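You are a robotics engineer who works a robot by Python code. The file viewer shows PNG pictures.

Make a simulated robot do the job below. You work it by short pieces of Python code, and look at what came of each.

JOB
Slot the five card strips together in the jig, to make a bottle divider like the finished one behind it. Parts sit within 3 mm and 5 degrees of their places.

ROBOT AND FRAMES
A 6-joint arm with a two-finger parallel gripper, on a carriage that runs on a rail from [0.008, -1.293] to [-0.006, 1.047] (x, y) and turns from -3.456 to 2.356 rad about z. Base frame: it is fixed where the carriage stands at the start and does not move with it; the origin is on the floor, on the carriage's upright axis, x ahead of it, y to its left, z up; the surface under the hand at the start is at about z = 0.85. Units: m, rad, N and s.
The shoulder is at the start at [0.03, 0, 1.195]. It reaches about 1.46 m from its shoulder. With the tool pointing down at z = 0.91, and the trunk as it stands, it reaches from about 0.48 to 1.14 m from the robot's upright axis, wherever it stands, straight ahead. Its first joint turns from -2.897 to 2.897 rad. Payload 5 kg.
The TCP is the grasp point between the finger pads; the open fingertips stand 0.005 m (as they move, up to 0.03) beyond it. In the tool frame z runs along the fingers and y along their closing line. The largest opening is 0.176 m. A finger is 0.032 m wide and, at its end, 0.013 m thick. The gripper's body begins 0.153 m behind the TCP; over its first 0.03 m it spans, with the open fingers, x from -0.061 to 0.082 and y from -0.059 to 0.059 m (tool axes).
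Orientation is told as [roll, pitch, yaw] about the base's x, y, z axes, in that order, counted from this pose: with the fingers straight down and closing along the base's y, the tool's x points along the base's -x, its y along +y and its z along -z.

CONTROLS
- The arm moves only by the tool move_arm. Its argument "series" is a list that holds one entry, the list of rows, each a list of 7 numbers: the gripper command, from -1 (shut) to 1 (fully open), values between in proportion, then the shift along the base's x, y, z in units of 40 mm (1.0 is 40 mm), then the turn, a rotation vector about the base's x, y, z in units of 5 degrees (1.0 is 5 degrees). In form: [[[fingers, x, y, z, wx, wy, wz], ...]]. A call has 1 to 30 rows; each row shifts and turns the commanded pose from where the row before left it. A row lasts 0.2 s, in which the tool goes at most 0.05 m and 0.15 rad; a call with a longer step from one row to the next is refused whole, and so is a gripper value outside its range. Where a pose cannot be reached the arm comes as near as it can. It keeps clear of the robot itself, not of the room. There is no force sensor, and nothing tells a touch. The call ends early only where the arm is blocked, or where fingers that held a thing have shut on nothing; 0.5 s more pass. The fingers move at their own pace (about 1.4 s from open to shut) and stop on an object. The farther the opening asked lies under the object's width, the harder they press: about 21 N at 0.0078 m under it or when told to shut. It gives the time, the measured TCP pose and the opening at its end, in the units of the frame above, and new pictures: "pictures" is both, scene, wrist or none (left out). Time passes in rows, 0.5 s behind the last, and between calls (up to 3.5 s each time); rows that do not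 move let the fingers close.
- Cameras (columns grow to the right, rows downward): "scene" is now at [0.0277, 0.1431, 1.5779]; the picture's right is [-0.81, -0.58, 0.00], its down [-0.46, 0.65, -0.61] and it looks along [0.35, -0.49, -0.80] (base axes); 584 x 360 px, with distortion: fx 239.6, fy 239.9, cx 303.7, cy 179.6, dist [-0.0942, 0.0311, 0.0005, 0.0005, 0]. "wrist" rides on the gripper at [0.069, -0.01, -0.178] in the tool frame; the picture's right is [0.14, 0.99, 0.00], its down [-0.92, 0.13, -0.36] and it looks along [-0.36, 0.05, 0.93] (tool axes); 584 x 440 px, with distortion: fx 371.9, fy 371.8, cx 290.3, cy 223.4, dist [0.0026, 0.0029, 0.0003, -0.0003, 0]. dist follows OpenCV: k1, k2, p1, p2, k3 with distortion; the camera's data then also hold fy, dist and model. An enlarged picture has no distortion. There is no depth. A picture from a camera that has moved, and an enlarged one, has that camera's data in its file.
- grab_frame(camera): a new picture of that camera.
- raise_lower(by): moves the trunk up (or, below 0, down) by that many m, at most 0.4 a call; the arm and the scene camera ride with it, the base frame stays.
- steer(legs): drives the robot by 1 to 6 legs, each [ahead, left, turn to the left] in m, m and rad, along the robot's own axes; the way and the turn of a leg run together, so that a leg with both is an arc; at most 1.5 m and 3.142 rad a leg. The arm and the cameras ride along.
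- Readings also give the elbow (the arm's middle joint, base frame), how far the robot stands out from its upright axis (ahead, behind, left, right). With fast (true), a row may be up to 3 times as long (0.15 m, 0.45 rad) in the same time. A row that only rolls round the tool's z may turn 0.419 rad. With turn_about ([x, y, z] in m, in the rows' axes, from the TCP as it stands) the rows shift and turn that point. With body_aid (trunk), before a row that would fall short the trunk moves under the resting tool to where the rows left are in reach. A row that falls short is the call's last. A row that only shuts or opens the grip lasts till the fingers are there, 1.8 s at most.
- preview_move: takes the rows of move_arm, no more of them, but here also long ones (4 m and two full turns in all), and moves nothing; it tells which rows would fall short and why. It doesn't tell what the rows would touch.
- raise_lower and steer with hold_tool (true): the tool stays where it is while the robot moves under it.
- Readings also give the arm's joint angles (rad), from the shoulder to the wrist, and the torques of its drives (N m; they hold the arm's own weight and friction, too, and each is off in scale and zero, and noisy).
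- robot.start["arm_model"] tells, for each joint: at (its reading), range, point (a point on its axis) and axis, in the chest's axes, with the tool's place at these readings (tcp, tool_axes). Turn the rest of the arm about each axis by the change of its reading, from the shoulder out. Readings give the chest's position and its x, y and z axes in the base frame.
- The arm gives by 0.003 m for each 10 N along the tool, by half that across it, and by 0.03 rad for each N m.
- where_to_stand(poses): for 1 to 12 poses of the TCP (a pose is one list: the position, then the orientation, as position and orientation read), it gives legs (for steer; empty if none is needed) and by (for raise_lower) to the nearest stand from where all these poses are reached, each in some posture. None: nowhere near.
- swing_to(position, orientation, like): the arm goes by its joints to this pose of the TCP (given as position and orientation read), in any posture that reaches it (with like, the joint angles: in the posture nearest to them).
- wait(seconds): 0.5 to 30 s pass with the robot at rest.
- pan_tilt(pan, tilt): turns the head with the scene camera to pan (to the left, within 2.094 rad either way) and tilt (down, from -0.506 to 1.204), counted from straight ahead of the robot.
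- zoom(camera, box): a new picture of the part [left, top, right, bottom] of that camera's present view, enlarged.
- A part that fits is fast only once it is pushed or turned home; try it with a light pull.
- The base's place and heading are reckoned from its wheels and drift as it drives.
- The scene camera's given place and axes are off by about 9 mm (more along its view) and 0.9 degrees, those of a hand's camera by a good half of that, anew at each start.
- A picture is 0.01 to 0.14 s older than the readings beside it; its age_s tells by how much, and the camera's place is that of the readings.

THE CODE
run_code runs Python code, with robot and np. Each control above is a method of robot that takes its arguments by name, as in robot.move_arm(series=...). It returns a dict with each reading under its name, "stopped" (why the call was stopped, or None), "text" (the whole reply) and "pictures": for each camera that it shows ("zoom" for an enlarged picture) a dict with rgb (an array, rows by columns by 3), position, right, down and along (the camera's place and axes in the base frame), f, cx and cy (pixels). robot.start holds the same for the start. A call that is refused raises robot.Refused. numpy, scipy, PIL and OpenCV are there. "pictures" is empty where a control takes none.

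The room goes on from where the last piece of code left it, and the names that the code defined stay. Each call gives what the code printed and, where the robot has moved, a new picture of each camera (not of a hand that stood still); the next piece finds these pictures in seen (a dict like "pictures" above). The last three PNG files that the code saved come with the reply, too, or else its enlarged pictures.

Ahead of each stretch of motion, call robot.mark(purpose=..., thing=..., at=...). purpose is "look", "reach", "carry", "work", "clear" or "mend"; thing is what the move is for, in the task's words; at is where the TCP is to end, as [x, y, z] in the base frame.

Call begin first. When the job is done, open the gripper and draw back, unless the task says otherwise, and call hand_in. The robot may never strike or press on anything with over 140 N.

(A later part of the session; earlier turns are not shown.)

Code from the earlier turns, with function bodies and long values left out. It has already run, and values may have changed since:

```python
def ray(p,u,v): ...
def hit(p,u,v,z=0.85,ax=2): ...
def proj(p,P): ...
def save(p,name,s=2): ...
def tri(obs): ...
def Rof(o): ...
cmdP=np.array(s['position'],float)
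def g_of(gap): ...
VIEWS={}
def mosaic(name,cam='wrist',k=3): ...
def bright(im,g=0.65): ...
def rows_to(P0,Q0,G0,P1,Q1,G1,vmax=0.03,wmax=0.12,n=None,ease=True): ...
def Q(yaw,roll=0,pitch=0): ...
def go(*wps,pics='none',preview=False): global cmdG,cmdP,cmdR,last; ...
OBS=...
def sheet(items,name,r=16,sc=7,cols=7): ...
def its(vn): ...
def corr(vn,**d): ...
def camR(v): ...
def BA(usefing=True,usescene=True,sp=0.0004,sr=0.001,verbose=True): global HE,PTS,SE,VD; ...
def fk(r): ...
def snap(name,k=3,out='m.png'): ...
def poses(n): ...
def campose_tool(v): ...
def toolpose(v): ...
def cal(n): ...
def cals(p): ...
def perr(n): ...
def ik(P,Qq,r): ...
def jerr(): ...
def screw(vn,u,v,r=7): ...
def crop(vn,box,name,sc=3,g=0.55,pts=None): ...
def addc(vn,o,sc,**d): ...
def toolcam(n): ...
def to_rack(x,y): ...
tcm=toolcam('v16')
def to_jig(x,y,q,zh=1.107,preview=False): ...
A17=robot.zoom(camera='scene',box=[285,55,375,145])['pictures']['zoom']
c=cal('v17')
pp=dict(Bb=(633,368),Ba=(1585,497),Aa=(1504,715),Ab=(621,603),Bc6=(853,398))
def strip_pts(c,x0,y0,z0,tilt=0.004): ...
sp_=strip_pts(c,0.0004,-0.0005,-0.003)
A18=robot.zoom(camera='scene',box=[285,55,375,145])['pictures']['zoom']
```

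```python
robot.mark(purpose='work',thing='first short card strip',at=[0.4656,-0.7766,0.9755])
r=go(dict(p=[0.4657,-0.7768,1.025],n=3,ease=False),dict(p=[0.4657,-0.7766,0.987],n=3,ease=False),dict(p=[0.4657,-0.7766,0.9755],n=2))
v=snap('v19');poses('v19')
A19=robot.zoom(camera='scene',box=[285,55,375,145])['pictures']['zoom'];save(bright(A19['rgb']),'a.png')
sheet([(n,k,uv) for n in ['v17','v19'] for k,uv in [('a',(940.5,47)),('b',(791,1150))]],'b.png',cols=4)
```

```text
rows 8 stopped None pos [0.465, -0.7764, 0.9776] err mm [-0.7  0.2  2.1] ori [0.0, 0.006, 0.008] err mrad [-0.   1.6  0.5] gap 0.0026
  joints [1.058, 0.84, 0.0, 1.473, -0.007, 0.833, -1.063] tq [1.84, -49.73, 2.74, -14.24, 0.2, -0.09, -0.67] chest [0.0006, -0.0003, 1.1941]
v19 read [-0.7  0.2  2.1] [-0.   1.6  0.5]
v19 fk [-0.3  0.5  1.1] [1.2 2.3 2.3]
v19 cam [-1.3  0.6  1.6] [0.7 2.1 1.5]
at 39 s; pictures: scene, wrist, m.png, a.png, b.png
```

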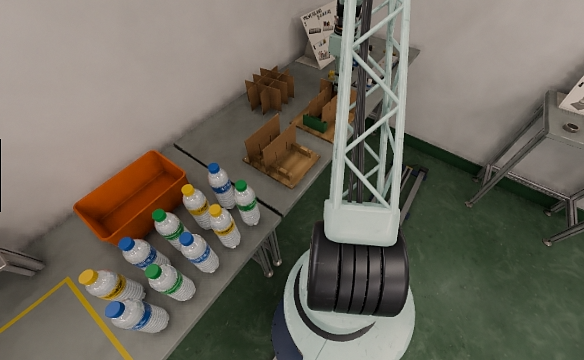

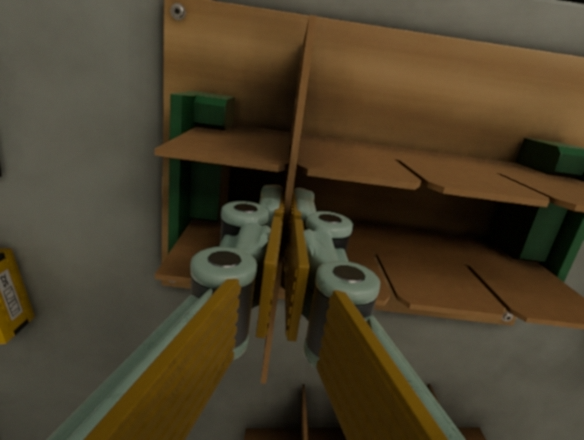

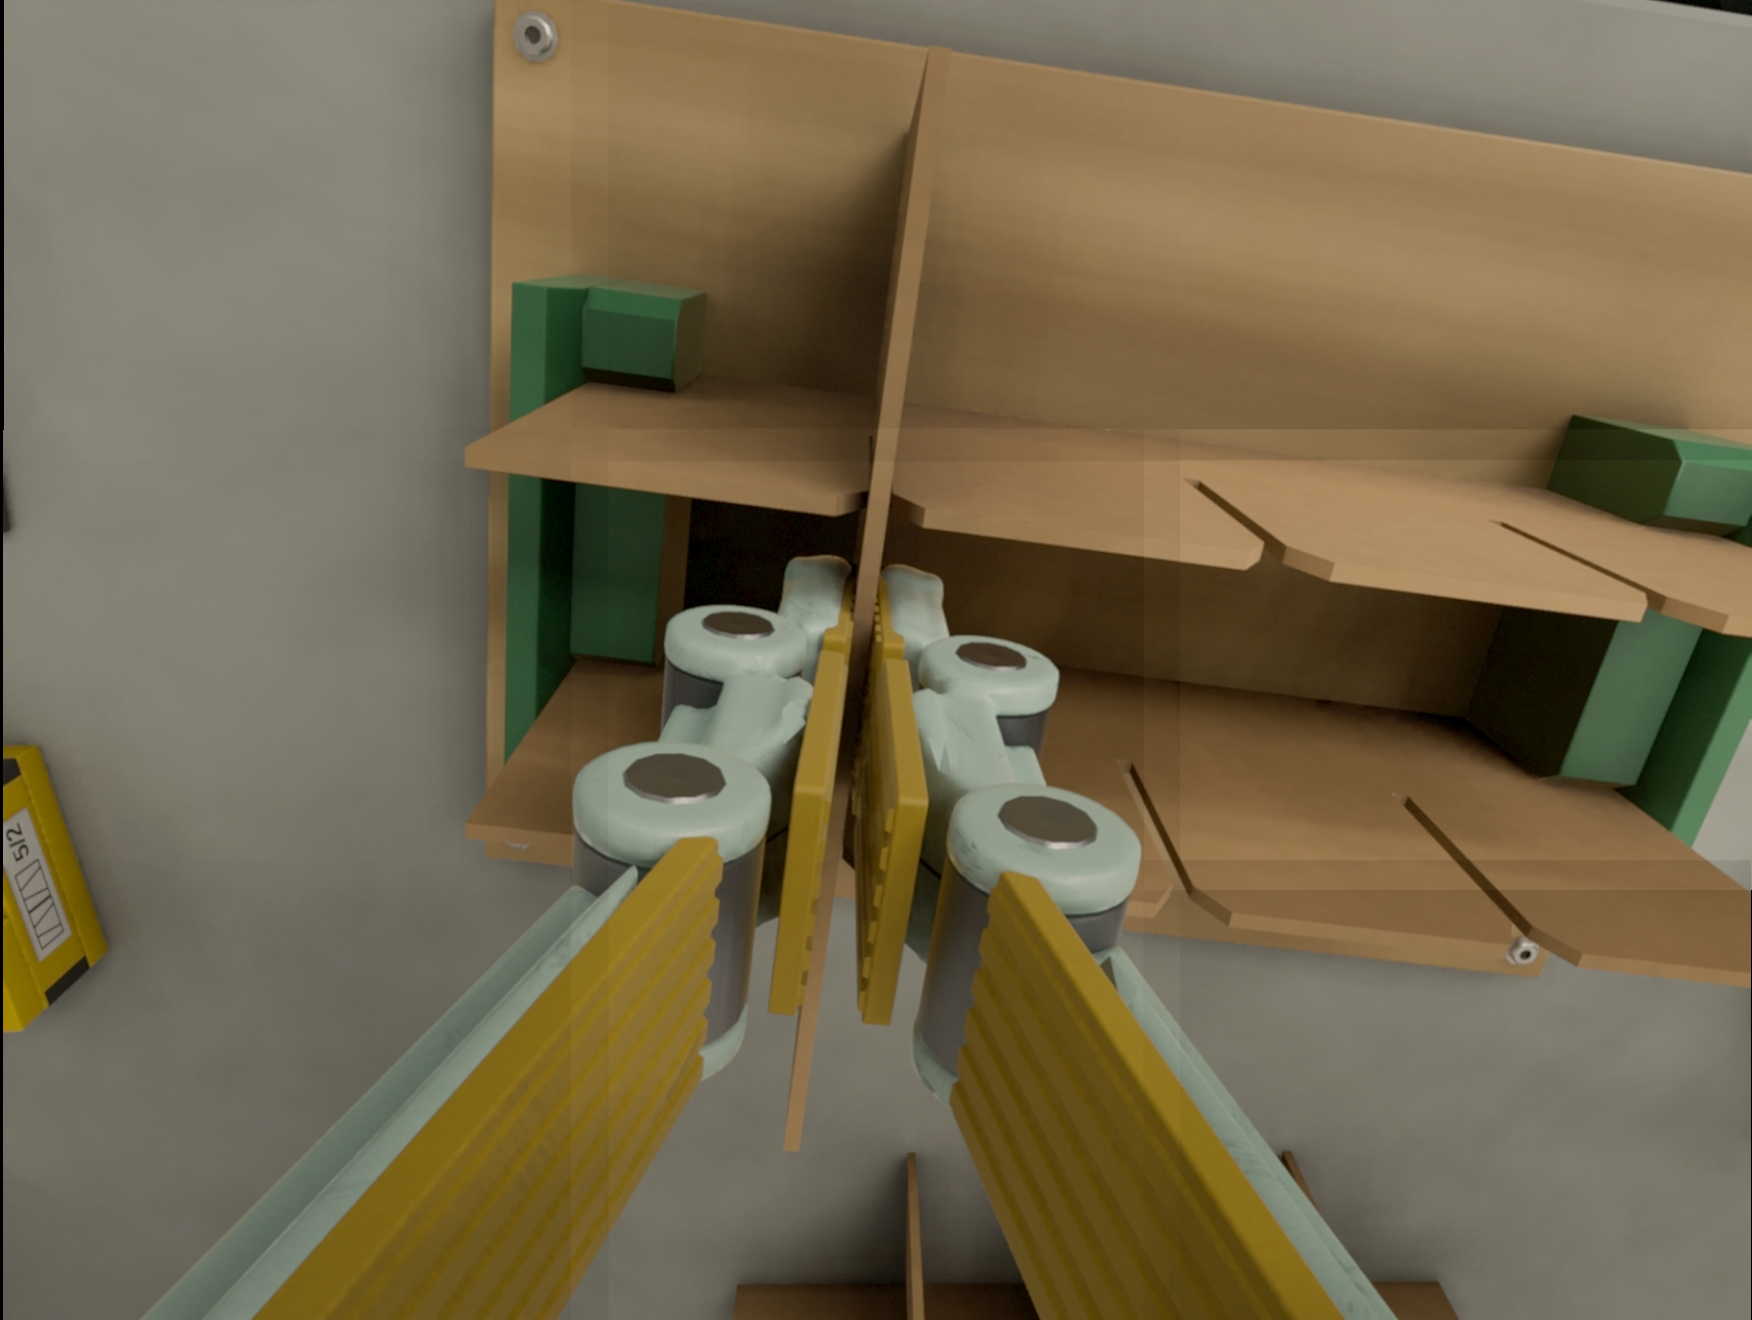

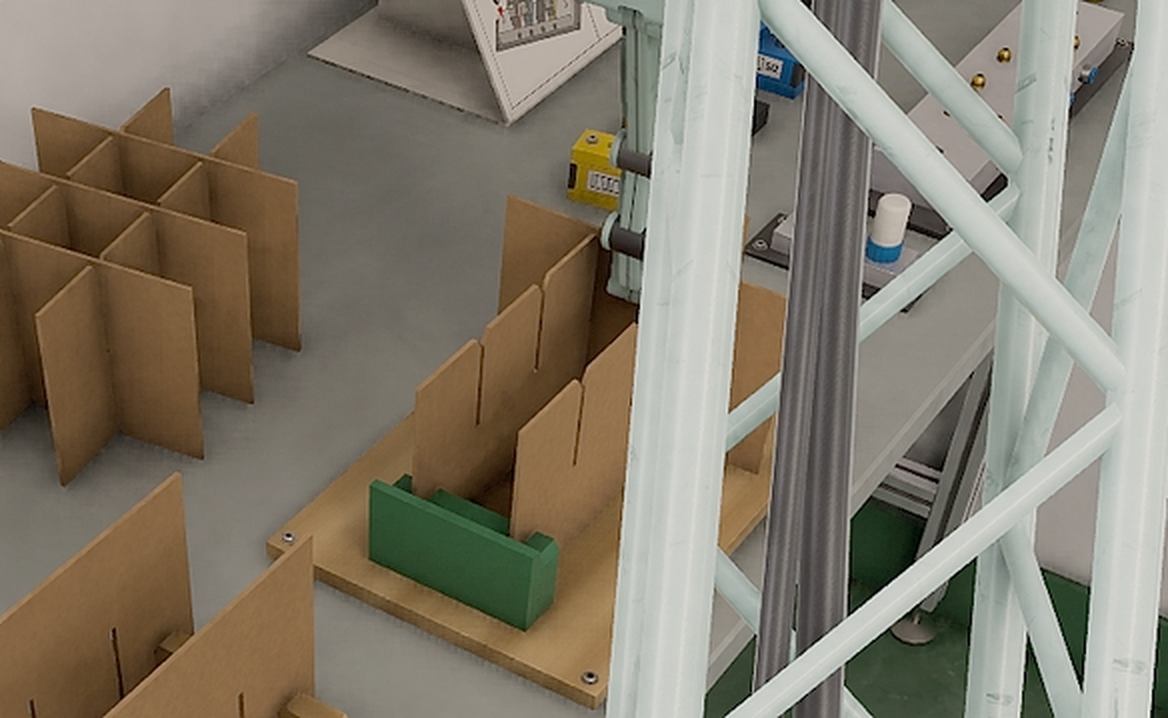

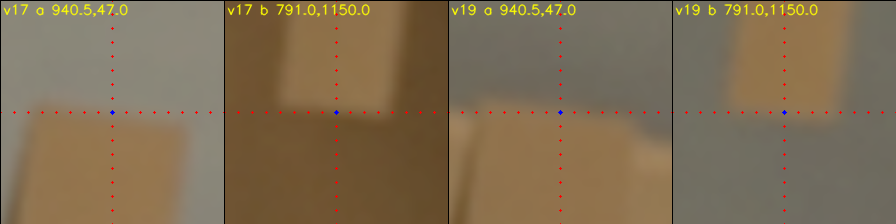

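```python
r=go(dict(p=[0.4657,-0.7766,0.9730],n=1))
v=snap('v20',out=None);poses('v20')
A20=robot.zoom(camera='scene',box=[285,55,375,145])['pictures']['zoom']
VIEWS['A19']=A19;VIEWS['A20']=A20
sheet([(n,k,uv) for n in ['v19','v20'] for k,uv in [('a',(940.5,47)),('b',(791,1150)),('Bb',(465,457)),('Ac',(1580,962))]]+[(n,'c',(254,98)) for n in ['A19','A20']],'b.png',cols=4)
del VIEWS['A19'],VIEWS['A20']
```

```text
rows 1 stopped None pos [0.465, -0.7764, 0.9775] err mm [-0.7  0.2  4.5] ori [-0.001, 0.008, 0.009] err mrad [-1.   3.6  1.5] gap 0.0026
  joints [1.058, 0.84, 0.0, 1.473, -0.009, 0.831, -1.061] tq [1.31, -45.96, 2.17, -12.62, 0.14, -0.44, -0.47] chest [0.0005, -0.0001, 1.1941]
v20 read [-0.7  0.2  4.5] [-1.   3.6  1.5]
v20 fk [-0.4 -0.2  3.8] [-1.5  2.5  1.7]
v20 cam [-1.3  0.4  4.1] [-0.8  2.8  1.6]
at 40 s; pictures: scene, wrist, b.png
```

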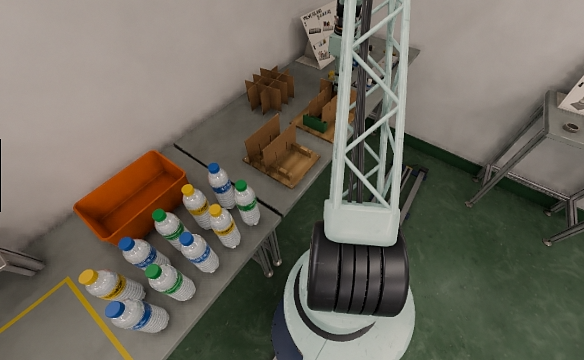

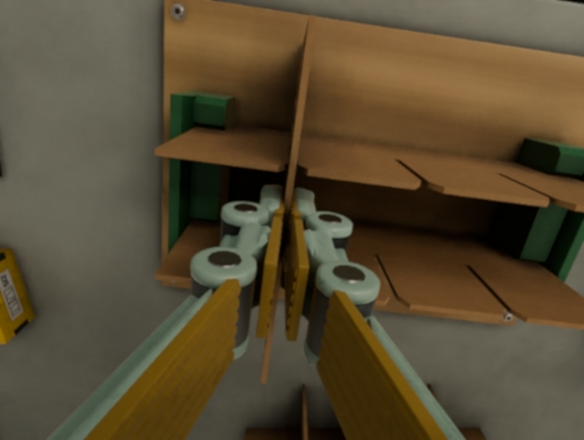

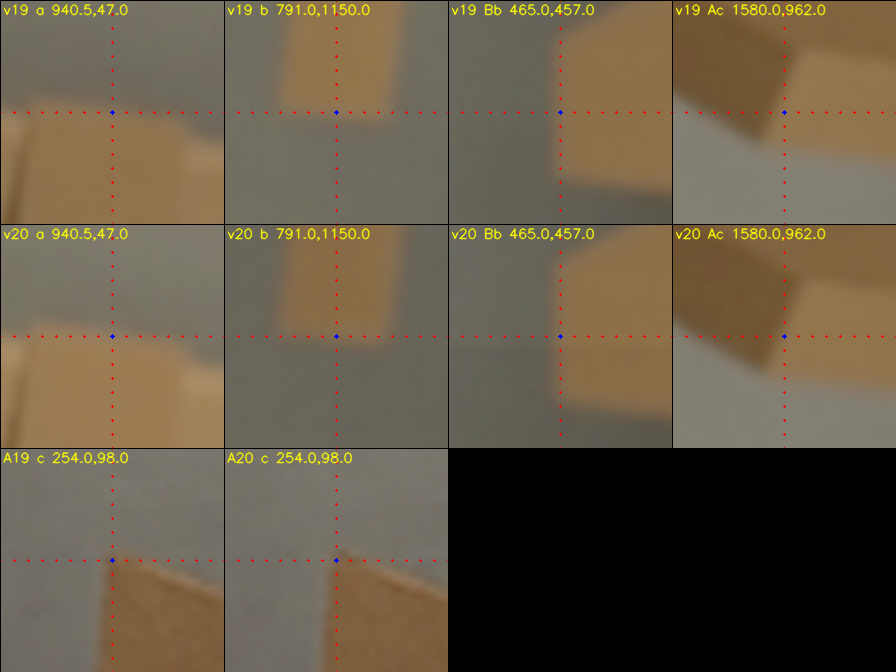

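```python
def release(name):
    p=cmdP.copy()
    robot.mark(purpose='clear',thing=name,at=[float(p[0]),float(p[1]),1.022])
    return go(dict(p=[p[0],p[1],0.977],gap=0.02,n=1),dict(n=1),dict(p=[p[0],p[1],0.992],n=1),dict(p=[p[0],p[1],1.022],n=1))
robot.mark(purpose='clear',thing='first short card strip',at=[0.4657,-0.7766,1.022])
r=go(dict(p=[0.4657,-0.7766,0.9765],n=1),dict(gap=0.02,n=1),dict(p=[0.4657,-0.7766,1.022],n=2))
v=snap('v21',out='a.png')
robot.mark(purpose='reach',thing='second short card strip',at=[0.4718,-0.3505,0.977])
r=to_rack(0.4718,-0.3505)
v=snap('v22');poses('v22')
A22=robot.zoom(camera='scene',box=[285,55,375,145])['pictures']['zoom'];save(bright(A22['rgb']),'b.png')
```

```text
rows 4 stopped None pos [0.4662, -0.7764, 1.0229] err mm [0.5 0.2 0.9] ori [-0.002, 0.005, 0.01] err mrad [-2.   0.6  2.5] gap 0.0201
  joints [1.058, 0.796, 0.0, 1.452, -0.007, 0.894, -1.063] tq [1.2, -51.82, 3.34, -15.36, -0.11, -0.3, -0.33] chest [0.0009, -0.0006, 1.194]
rows 17 stopped None pos [0.4711, -0.3493, 0.9783] err mm [-0.7  1.2  1.3] ori [-0.002, 0.002, -1.563] err mrad [2.  2.  0.8] gap 0.0161
  joints [0.668, 0.517, 0.0, 2.274, -0.003, 0.354, 0.899] tq [0.77, -35.18, 2.56, -8.48, 0.03, -0.48, -0.4] chest [0.0008, -0.0004, 1.194]
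v22 read [-0.7  1.2  1.3] [2.  2.  0.8]
v22 fk [0.7 1.1 0.1] [ 1.2  3.4 -0.2]
v22 cam [-0.5  0.9  0.5] [ 1.3  2.9 -0.3]
at 45 s; pictures: scene, wrist, a.png, m.png, b.png
```

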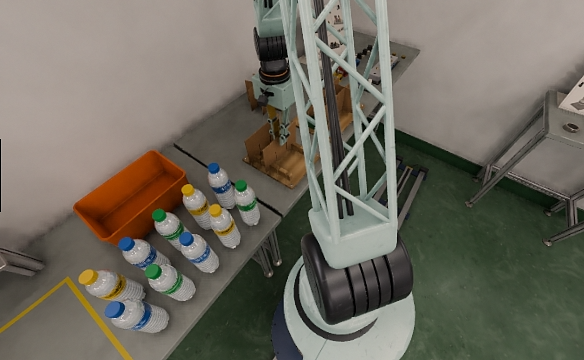

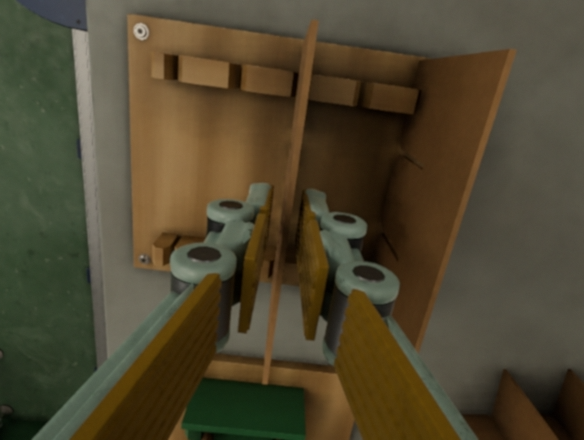

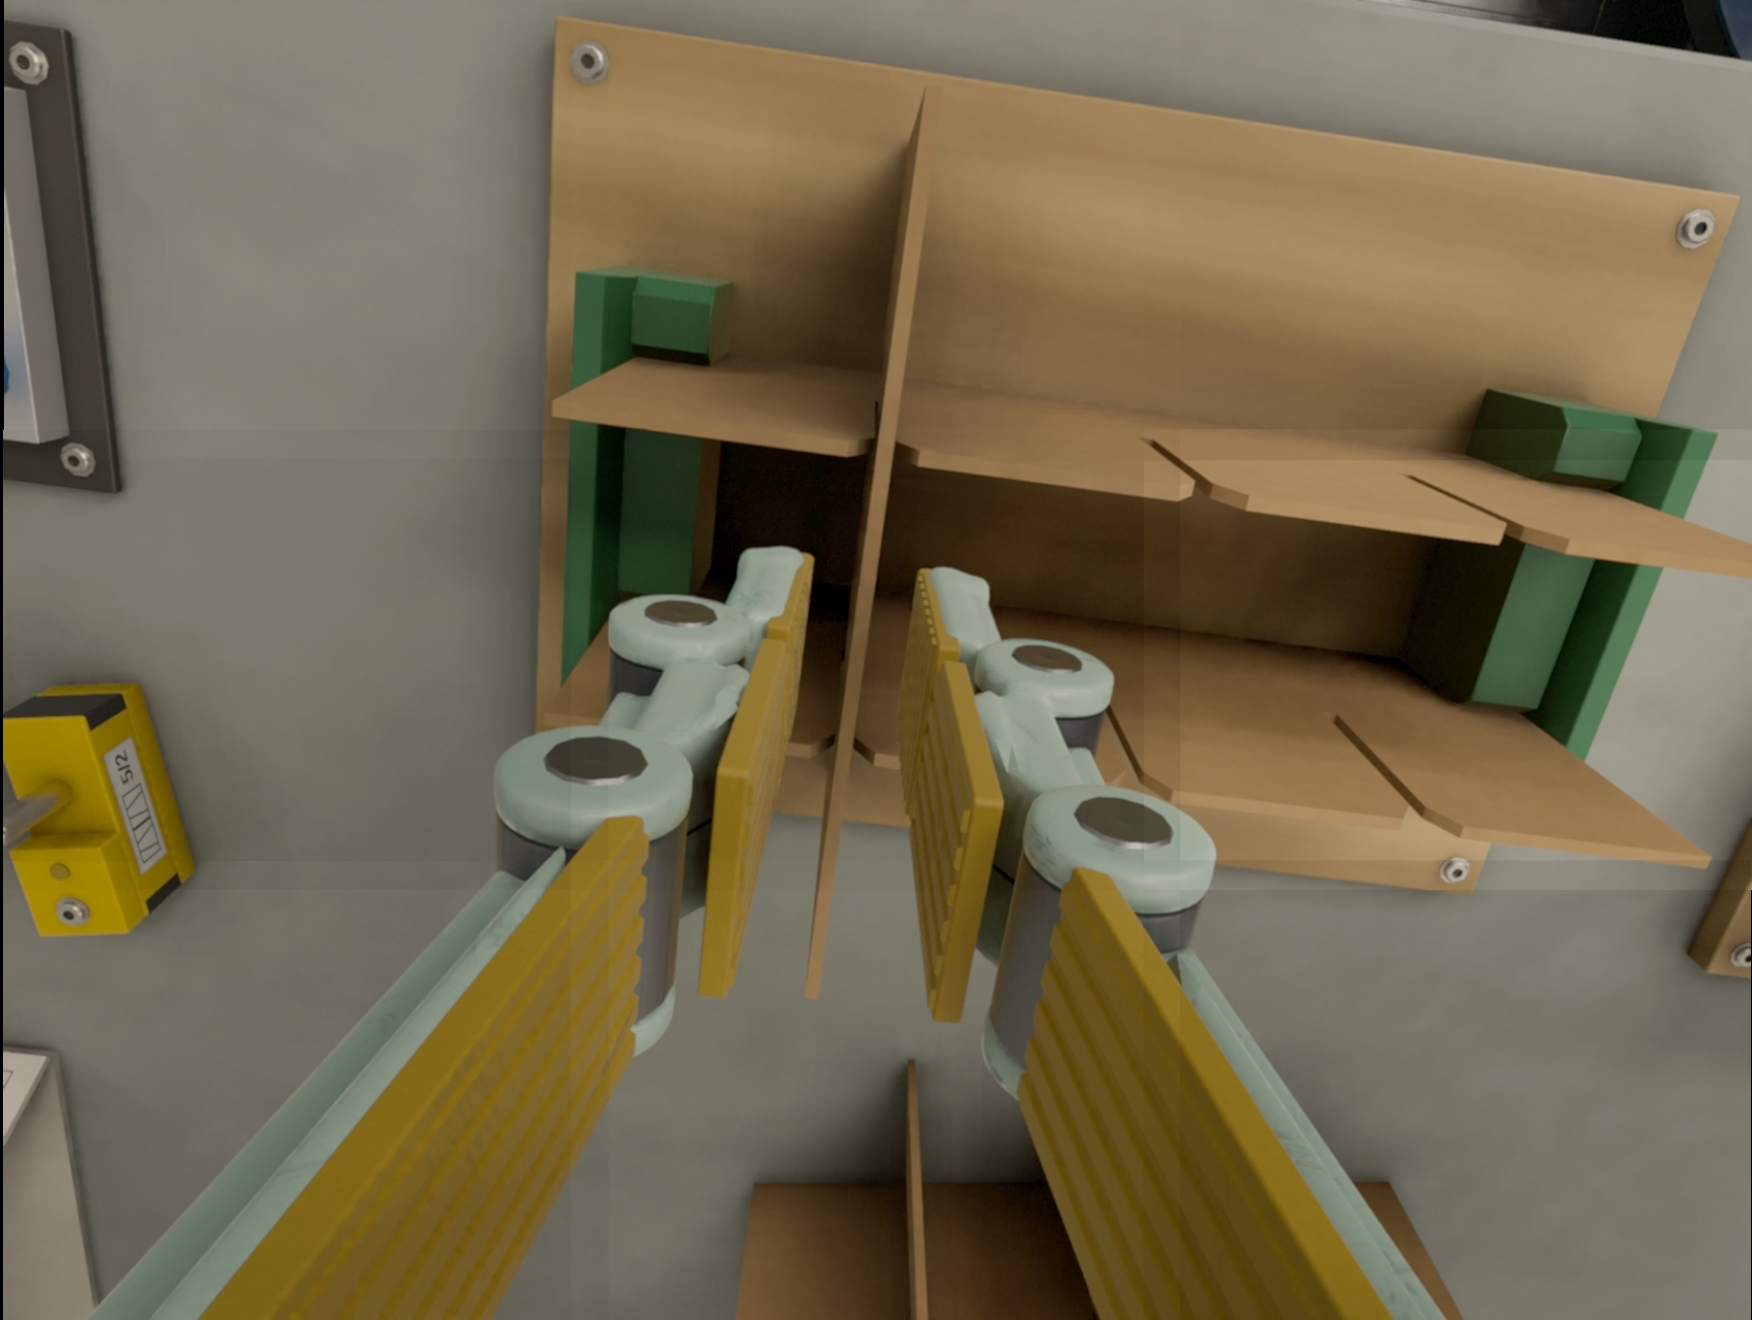

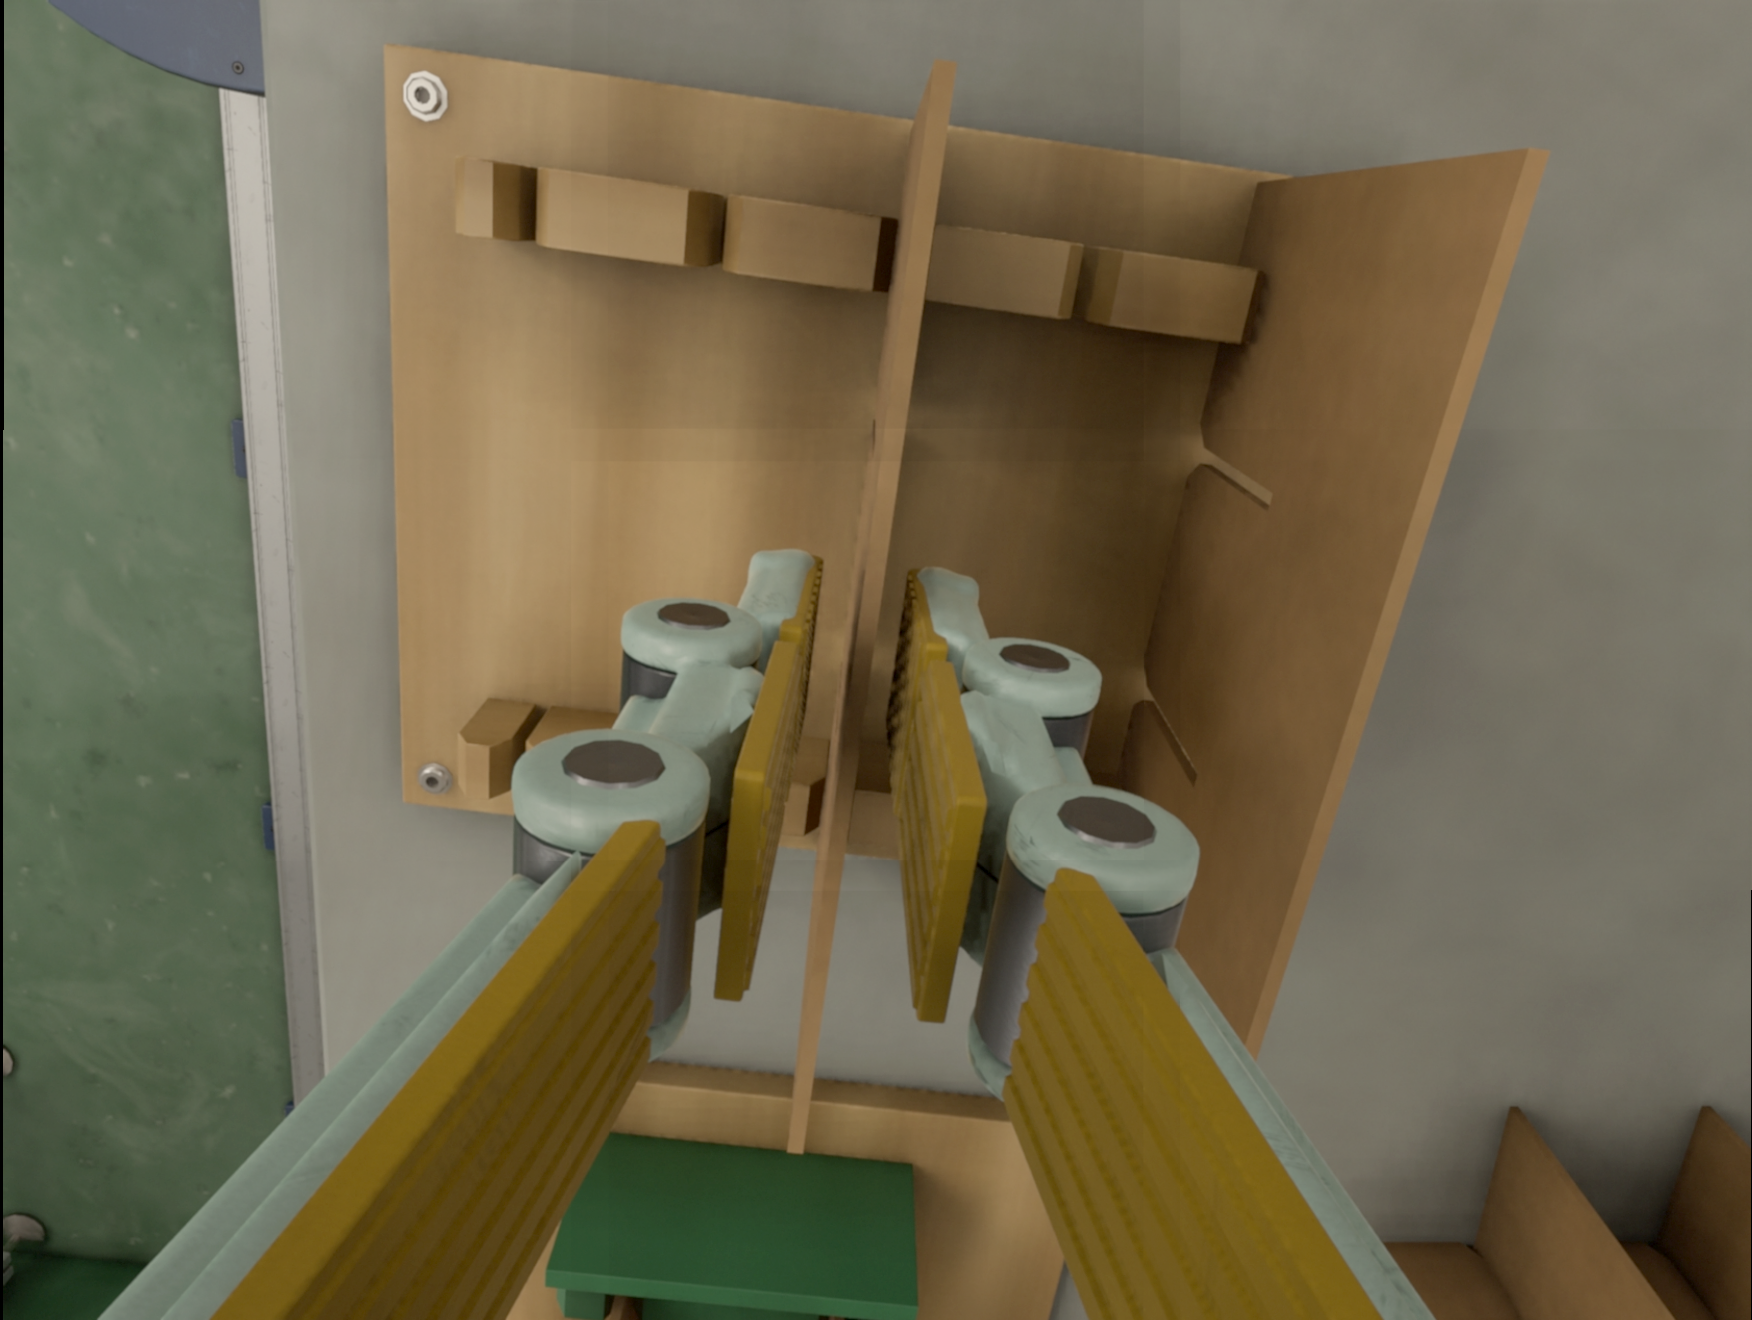

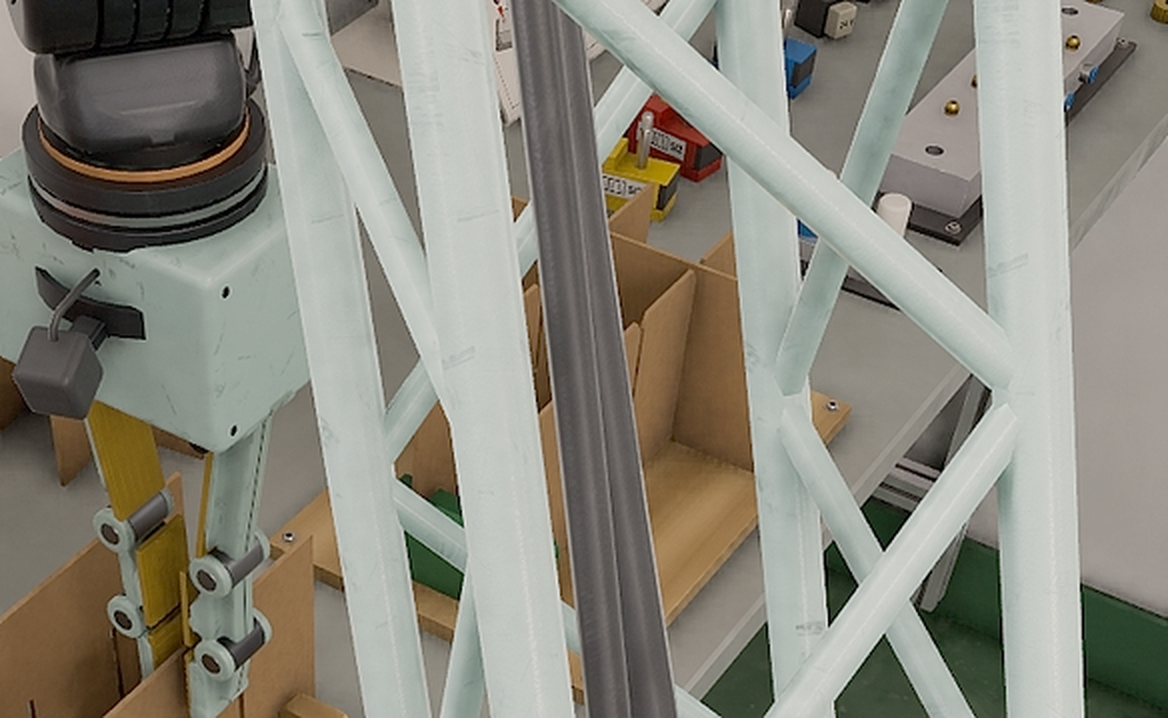

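```python
r=go(dict(gap=0,n=1))
assert 0.002<r['finger_gap']<0.0045
v=snap('v23',out=None)
ea,eb=hit(tcm,945,61,-0.0024),hit(tcm,795,1154,-0.0024);print(ea,eb,(ea+eb)/2)
x0=float((ea[0]+eb[0])/2)
robot.mark(purpose='carry',thing='second short card strip',at=[0.4645+x0,-0.7109,0.977])
r=to_jig(0.4645+x0,-0.7109,Q(0.38,pitch=0.05))
v=snap('v24');poses('v24')
A24=robot.zoom(camera='scene',box=[285,55,375,145])['pictures']['zoom'];save(bright(A24['rgb']),'a.png')
crop('v24',[810,340,950,460],'b.png',8,g=0.7)
```

```text
rows 1 stopped None pos [0.4713, -0.3496, 0.9787] err mm [-0.5  0.9  1.7] ori [-0.002, 0.0, -1.563] err mrad [-0.   2.   0.8] gap 0.0029
  joints [0.668, 0.517, 0.0, 2.274, -0.003, 0.354, 0.899] tq [1.59, -34.22, 2.68, -8.27, 0.23, -0.35, -0.5] chest [0.0007, -0.0004, 1.194]
[ 0.0964  0.0003 -0.0024] [-0.0989  0.0007 -0.0024] [-0.0013  0.0005 -0.0024]
rows 20 stopped None pos [0.4627, -0.7109, 1.1068] err mm [-0.5  0.  -0.2] ori [0.002, 0.0, 0.006] err mrad [ 2.  -0.9 -0.6] gap 0.0029
  joints [1.025, 0.649, 0.0, 1.562, 0.003, 0.929, -1.033] tq [1.62, -44.66, 2.66, -16.32, 0.13, -0.33, -0.41] chest [0.0005, -0.0002, 1.1941]
v24 read [-0.5  0.  -0.2] [ 2.  -0.9 -0.6]
v24 fk [ 0.4 -1.  -0.2] [-0.4 -3.8 -0.3]
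v24 cam [-0.5 -0.5 -0.4] [ 0.5 -3.  -0. ]
at 50 s; pictures: scene, wrist, m.png, a.png, b.png
```

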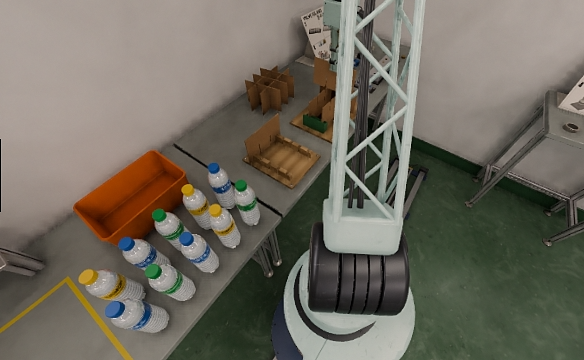

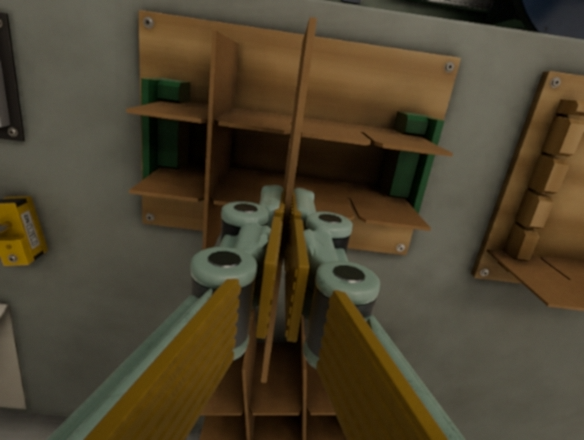

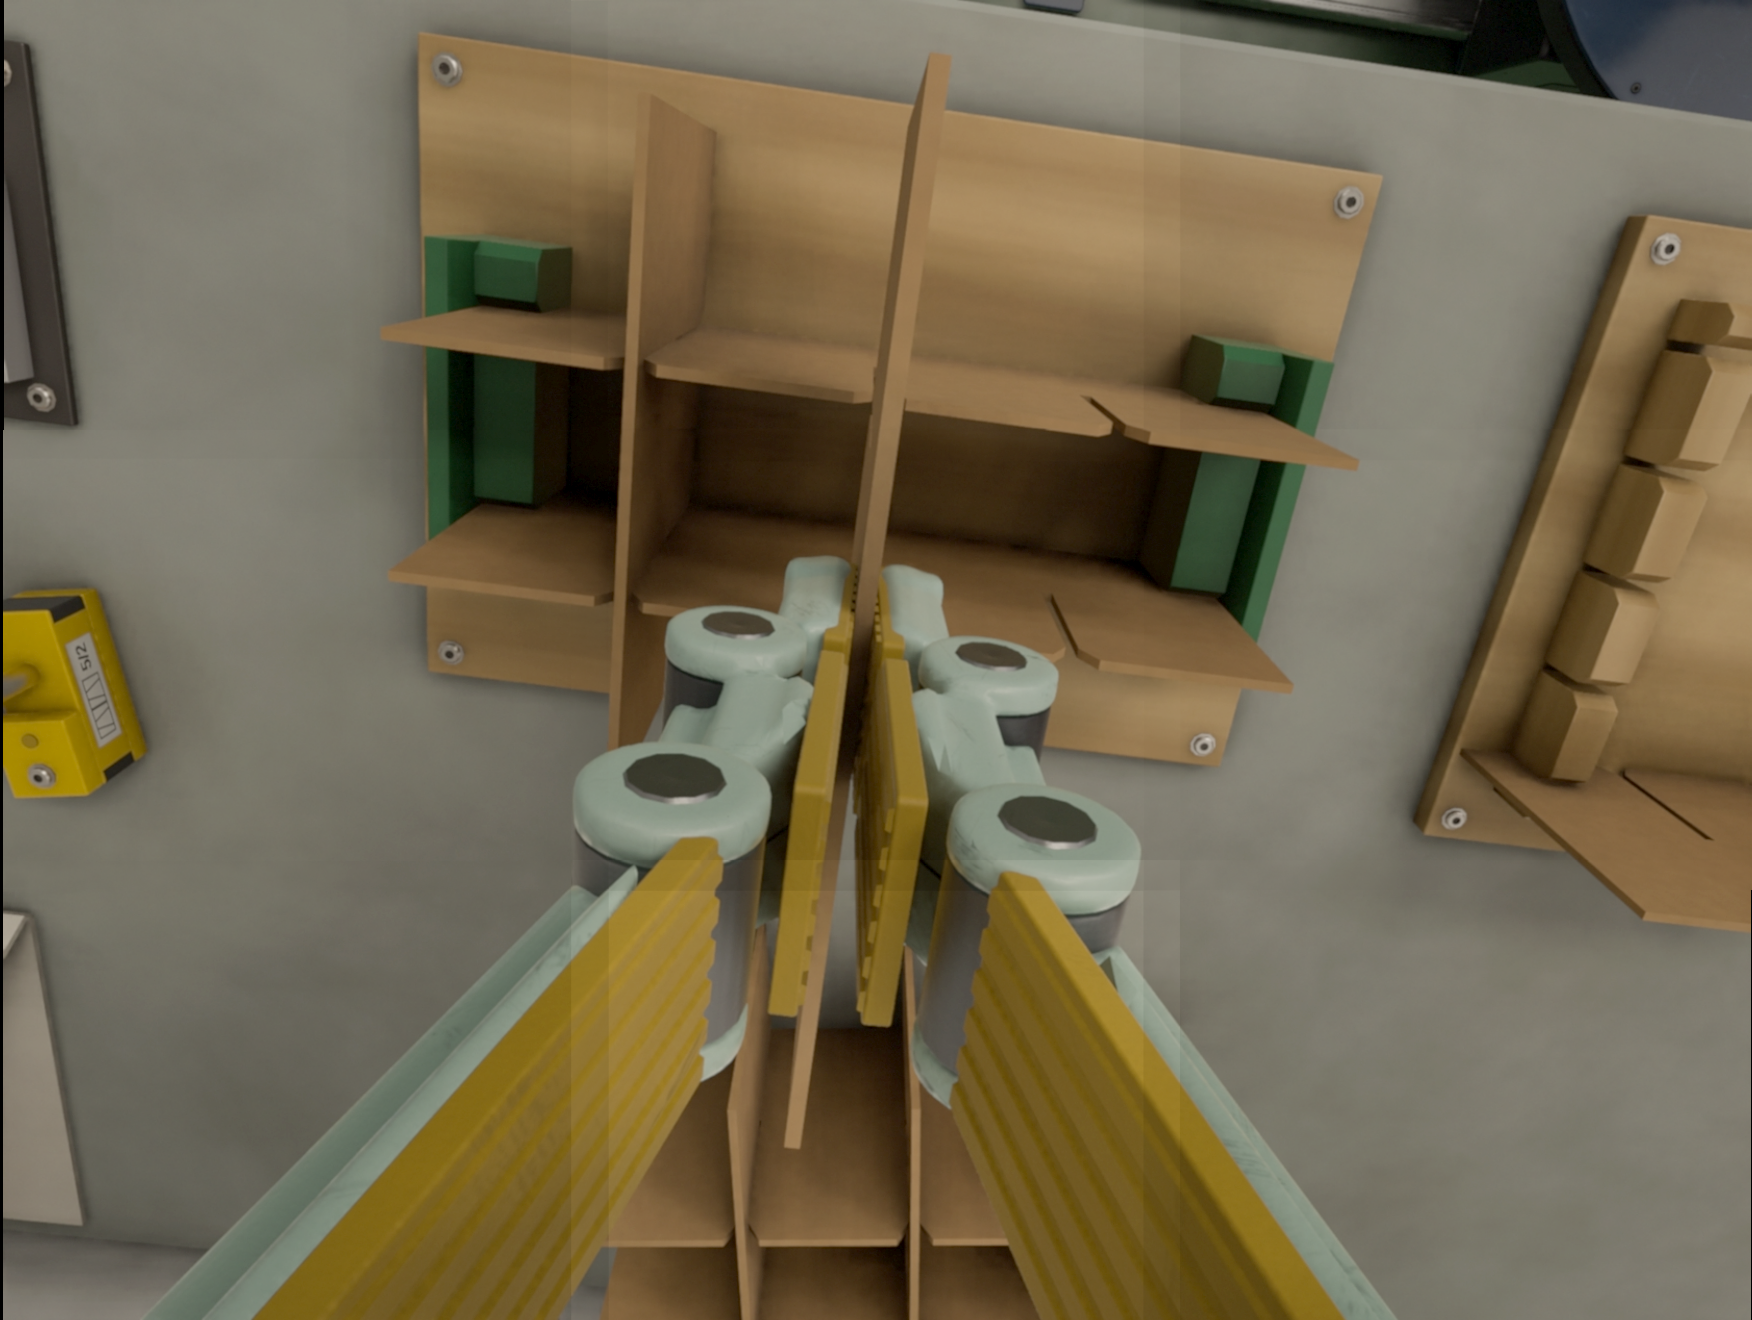

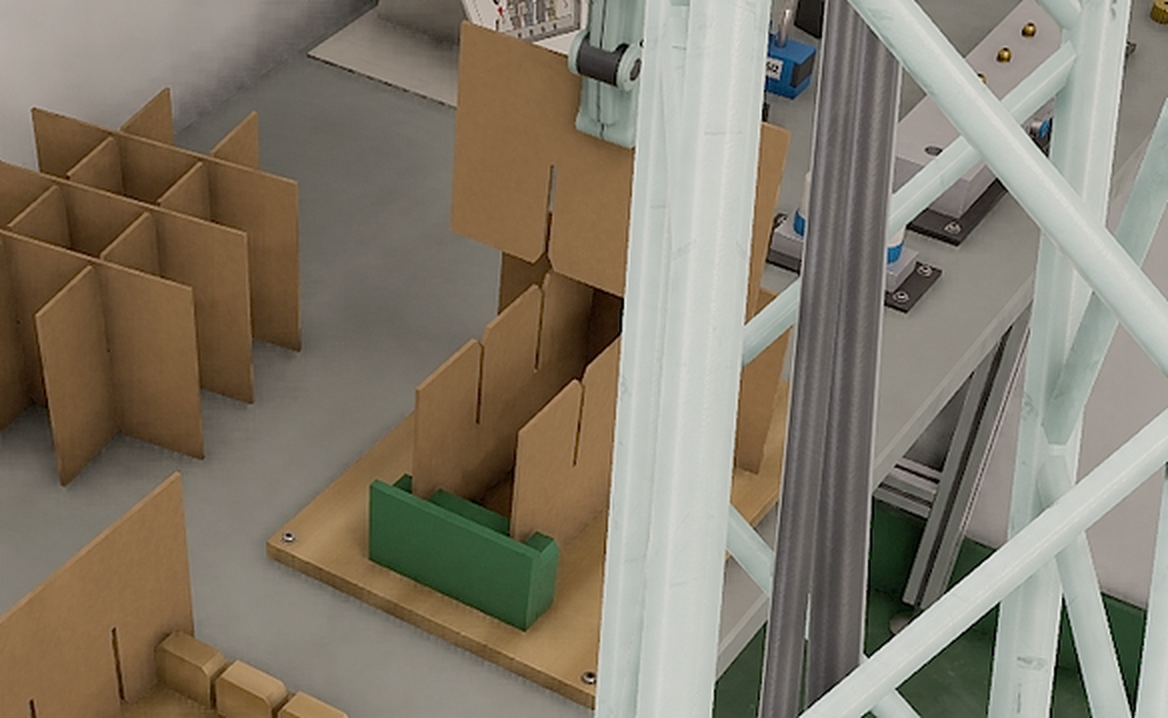

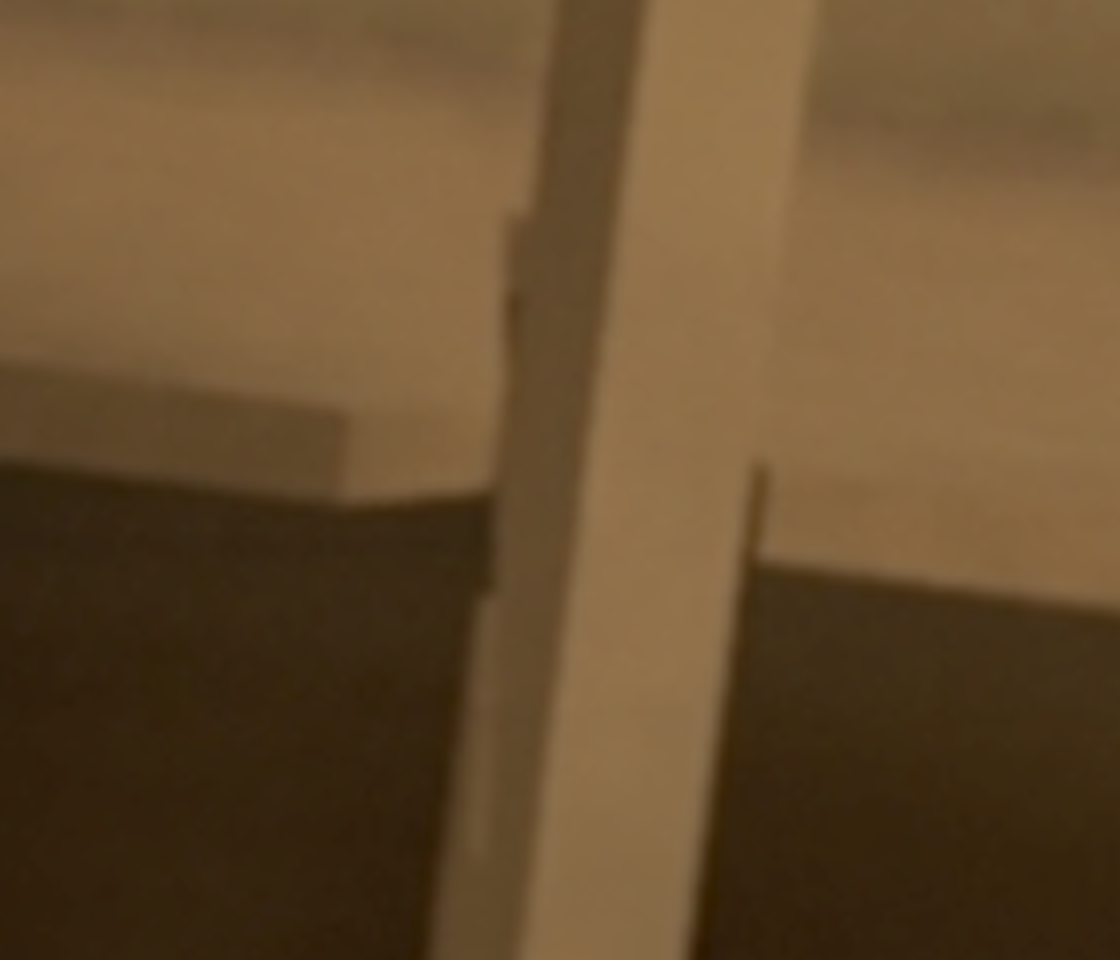

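```python
def insert(x,y,zend):
    return go(dict(p=[x,y,1.101],n=1),dict(p=[x,y,1.077],n=4,ease=False),dict(p=[x,y,1.025],n=5,ease=False),dict(p=[x,y,0.987],n=3,ease=False),dict(p=[x,y,zend],n=3,ease=False))
robot.mark(purpose='work',thing='second short card strip',at=[0.4636,-0.7105,0.978])
r=insert(0.4636,-0.7105,0.974)
v=snap('v25');poses('v25')
A25=robot.zoom(camera='scene',box=[285,55,375,145])['pictures']['zoom'];save(bright(A25['rgb']),'a.png')
sheet([(n,k,uv) for n in ['v24','v25'] for k,uv in [('a',(940,54)),('b',(792,1148))]],'b.png',cols=4)
```

```text
rows 16 stopped None pos [0.4624, -0.7101, 0.9786] err mm [-1.2  0.4  4.6] ori [-0.003, 0.002, 0.005] err mrad [-3.   1.1 -1.6] gap 0.0029
  joints [1.021, 0.768, 0.0, 1.641, -0.005, 0.731, -1.025] tq [0.17, -44.43, 3.1, -11.66, 0.26, -0.51, -0.47] chest [0.0005, -0.0001, 1.1942]
v25 read [-1.2  0.4  4.6] [-3.   1.1 -1.6]
v25 fk [0.8 0.1 3.9] [-3.5  1.   1.1]
v25 cam [-0.4  0.3  3.9] [-3.1  1.3  0.1]
at 54 s; pictures: scene, wrist, m.png, a.png, b.png
```

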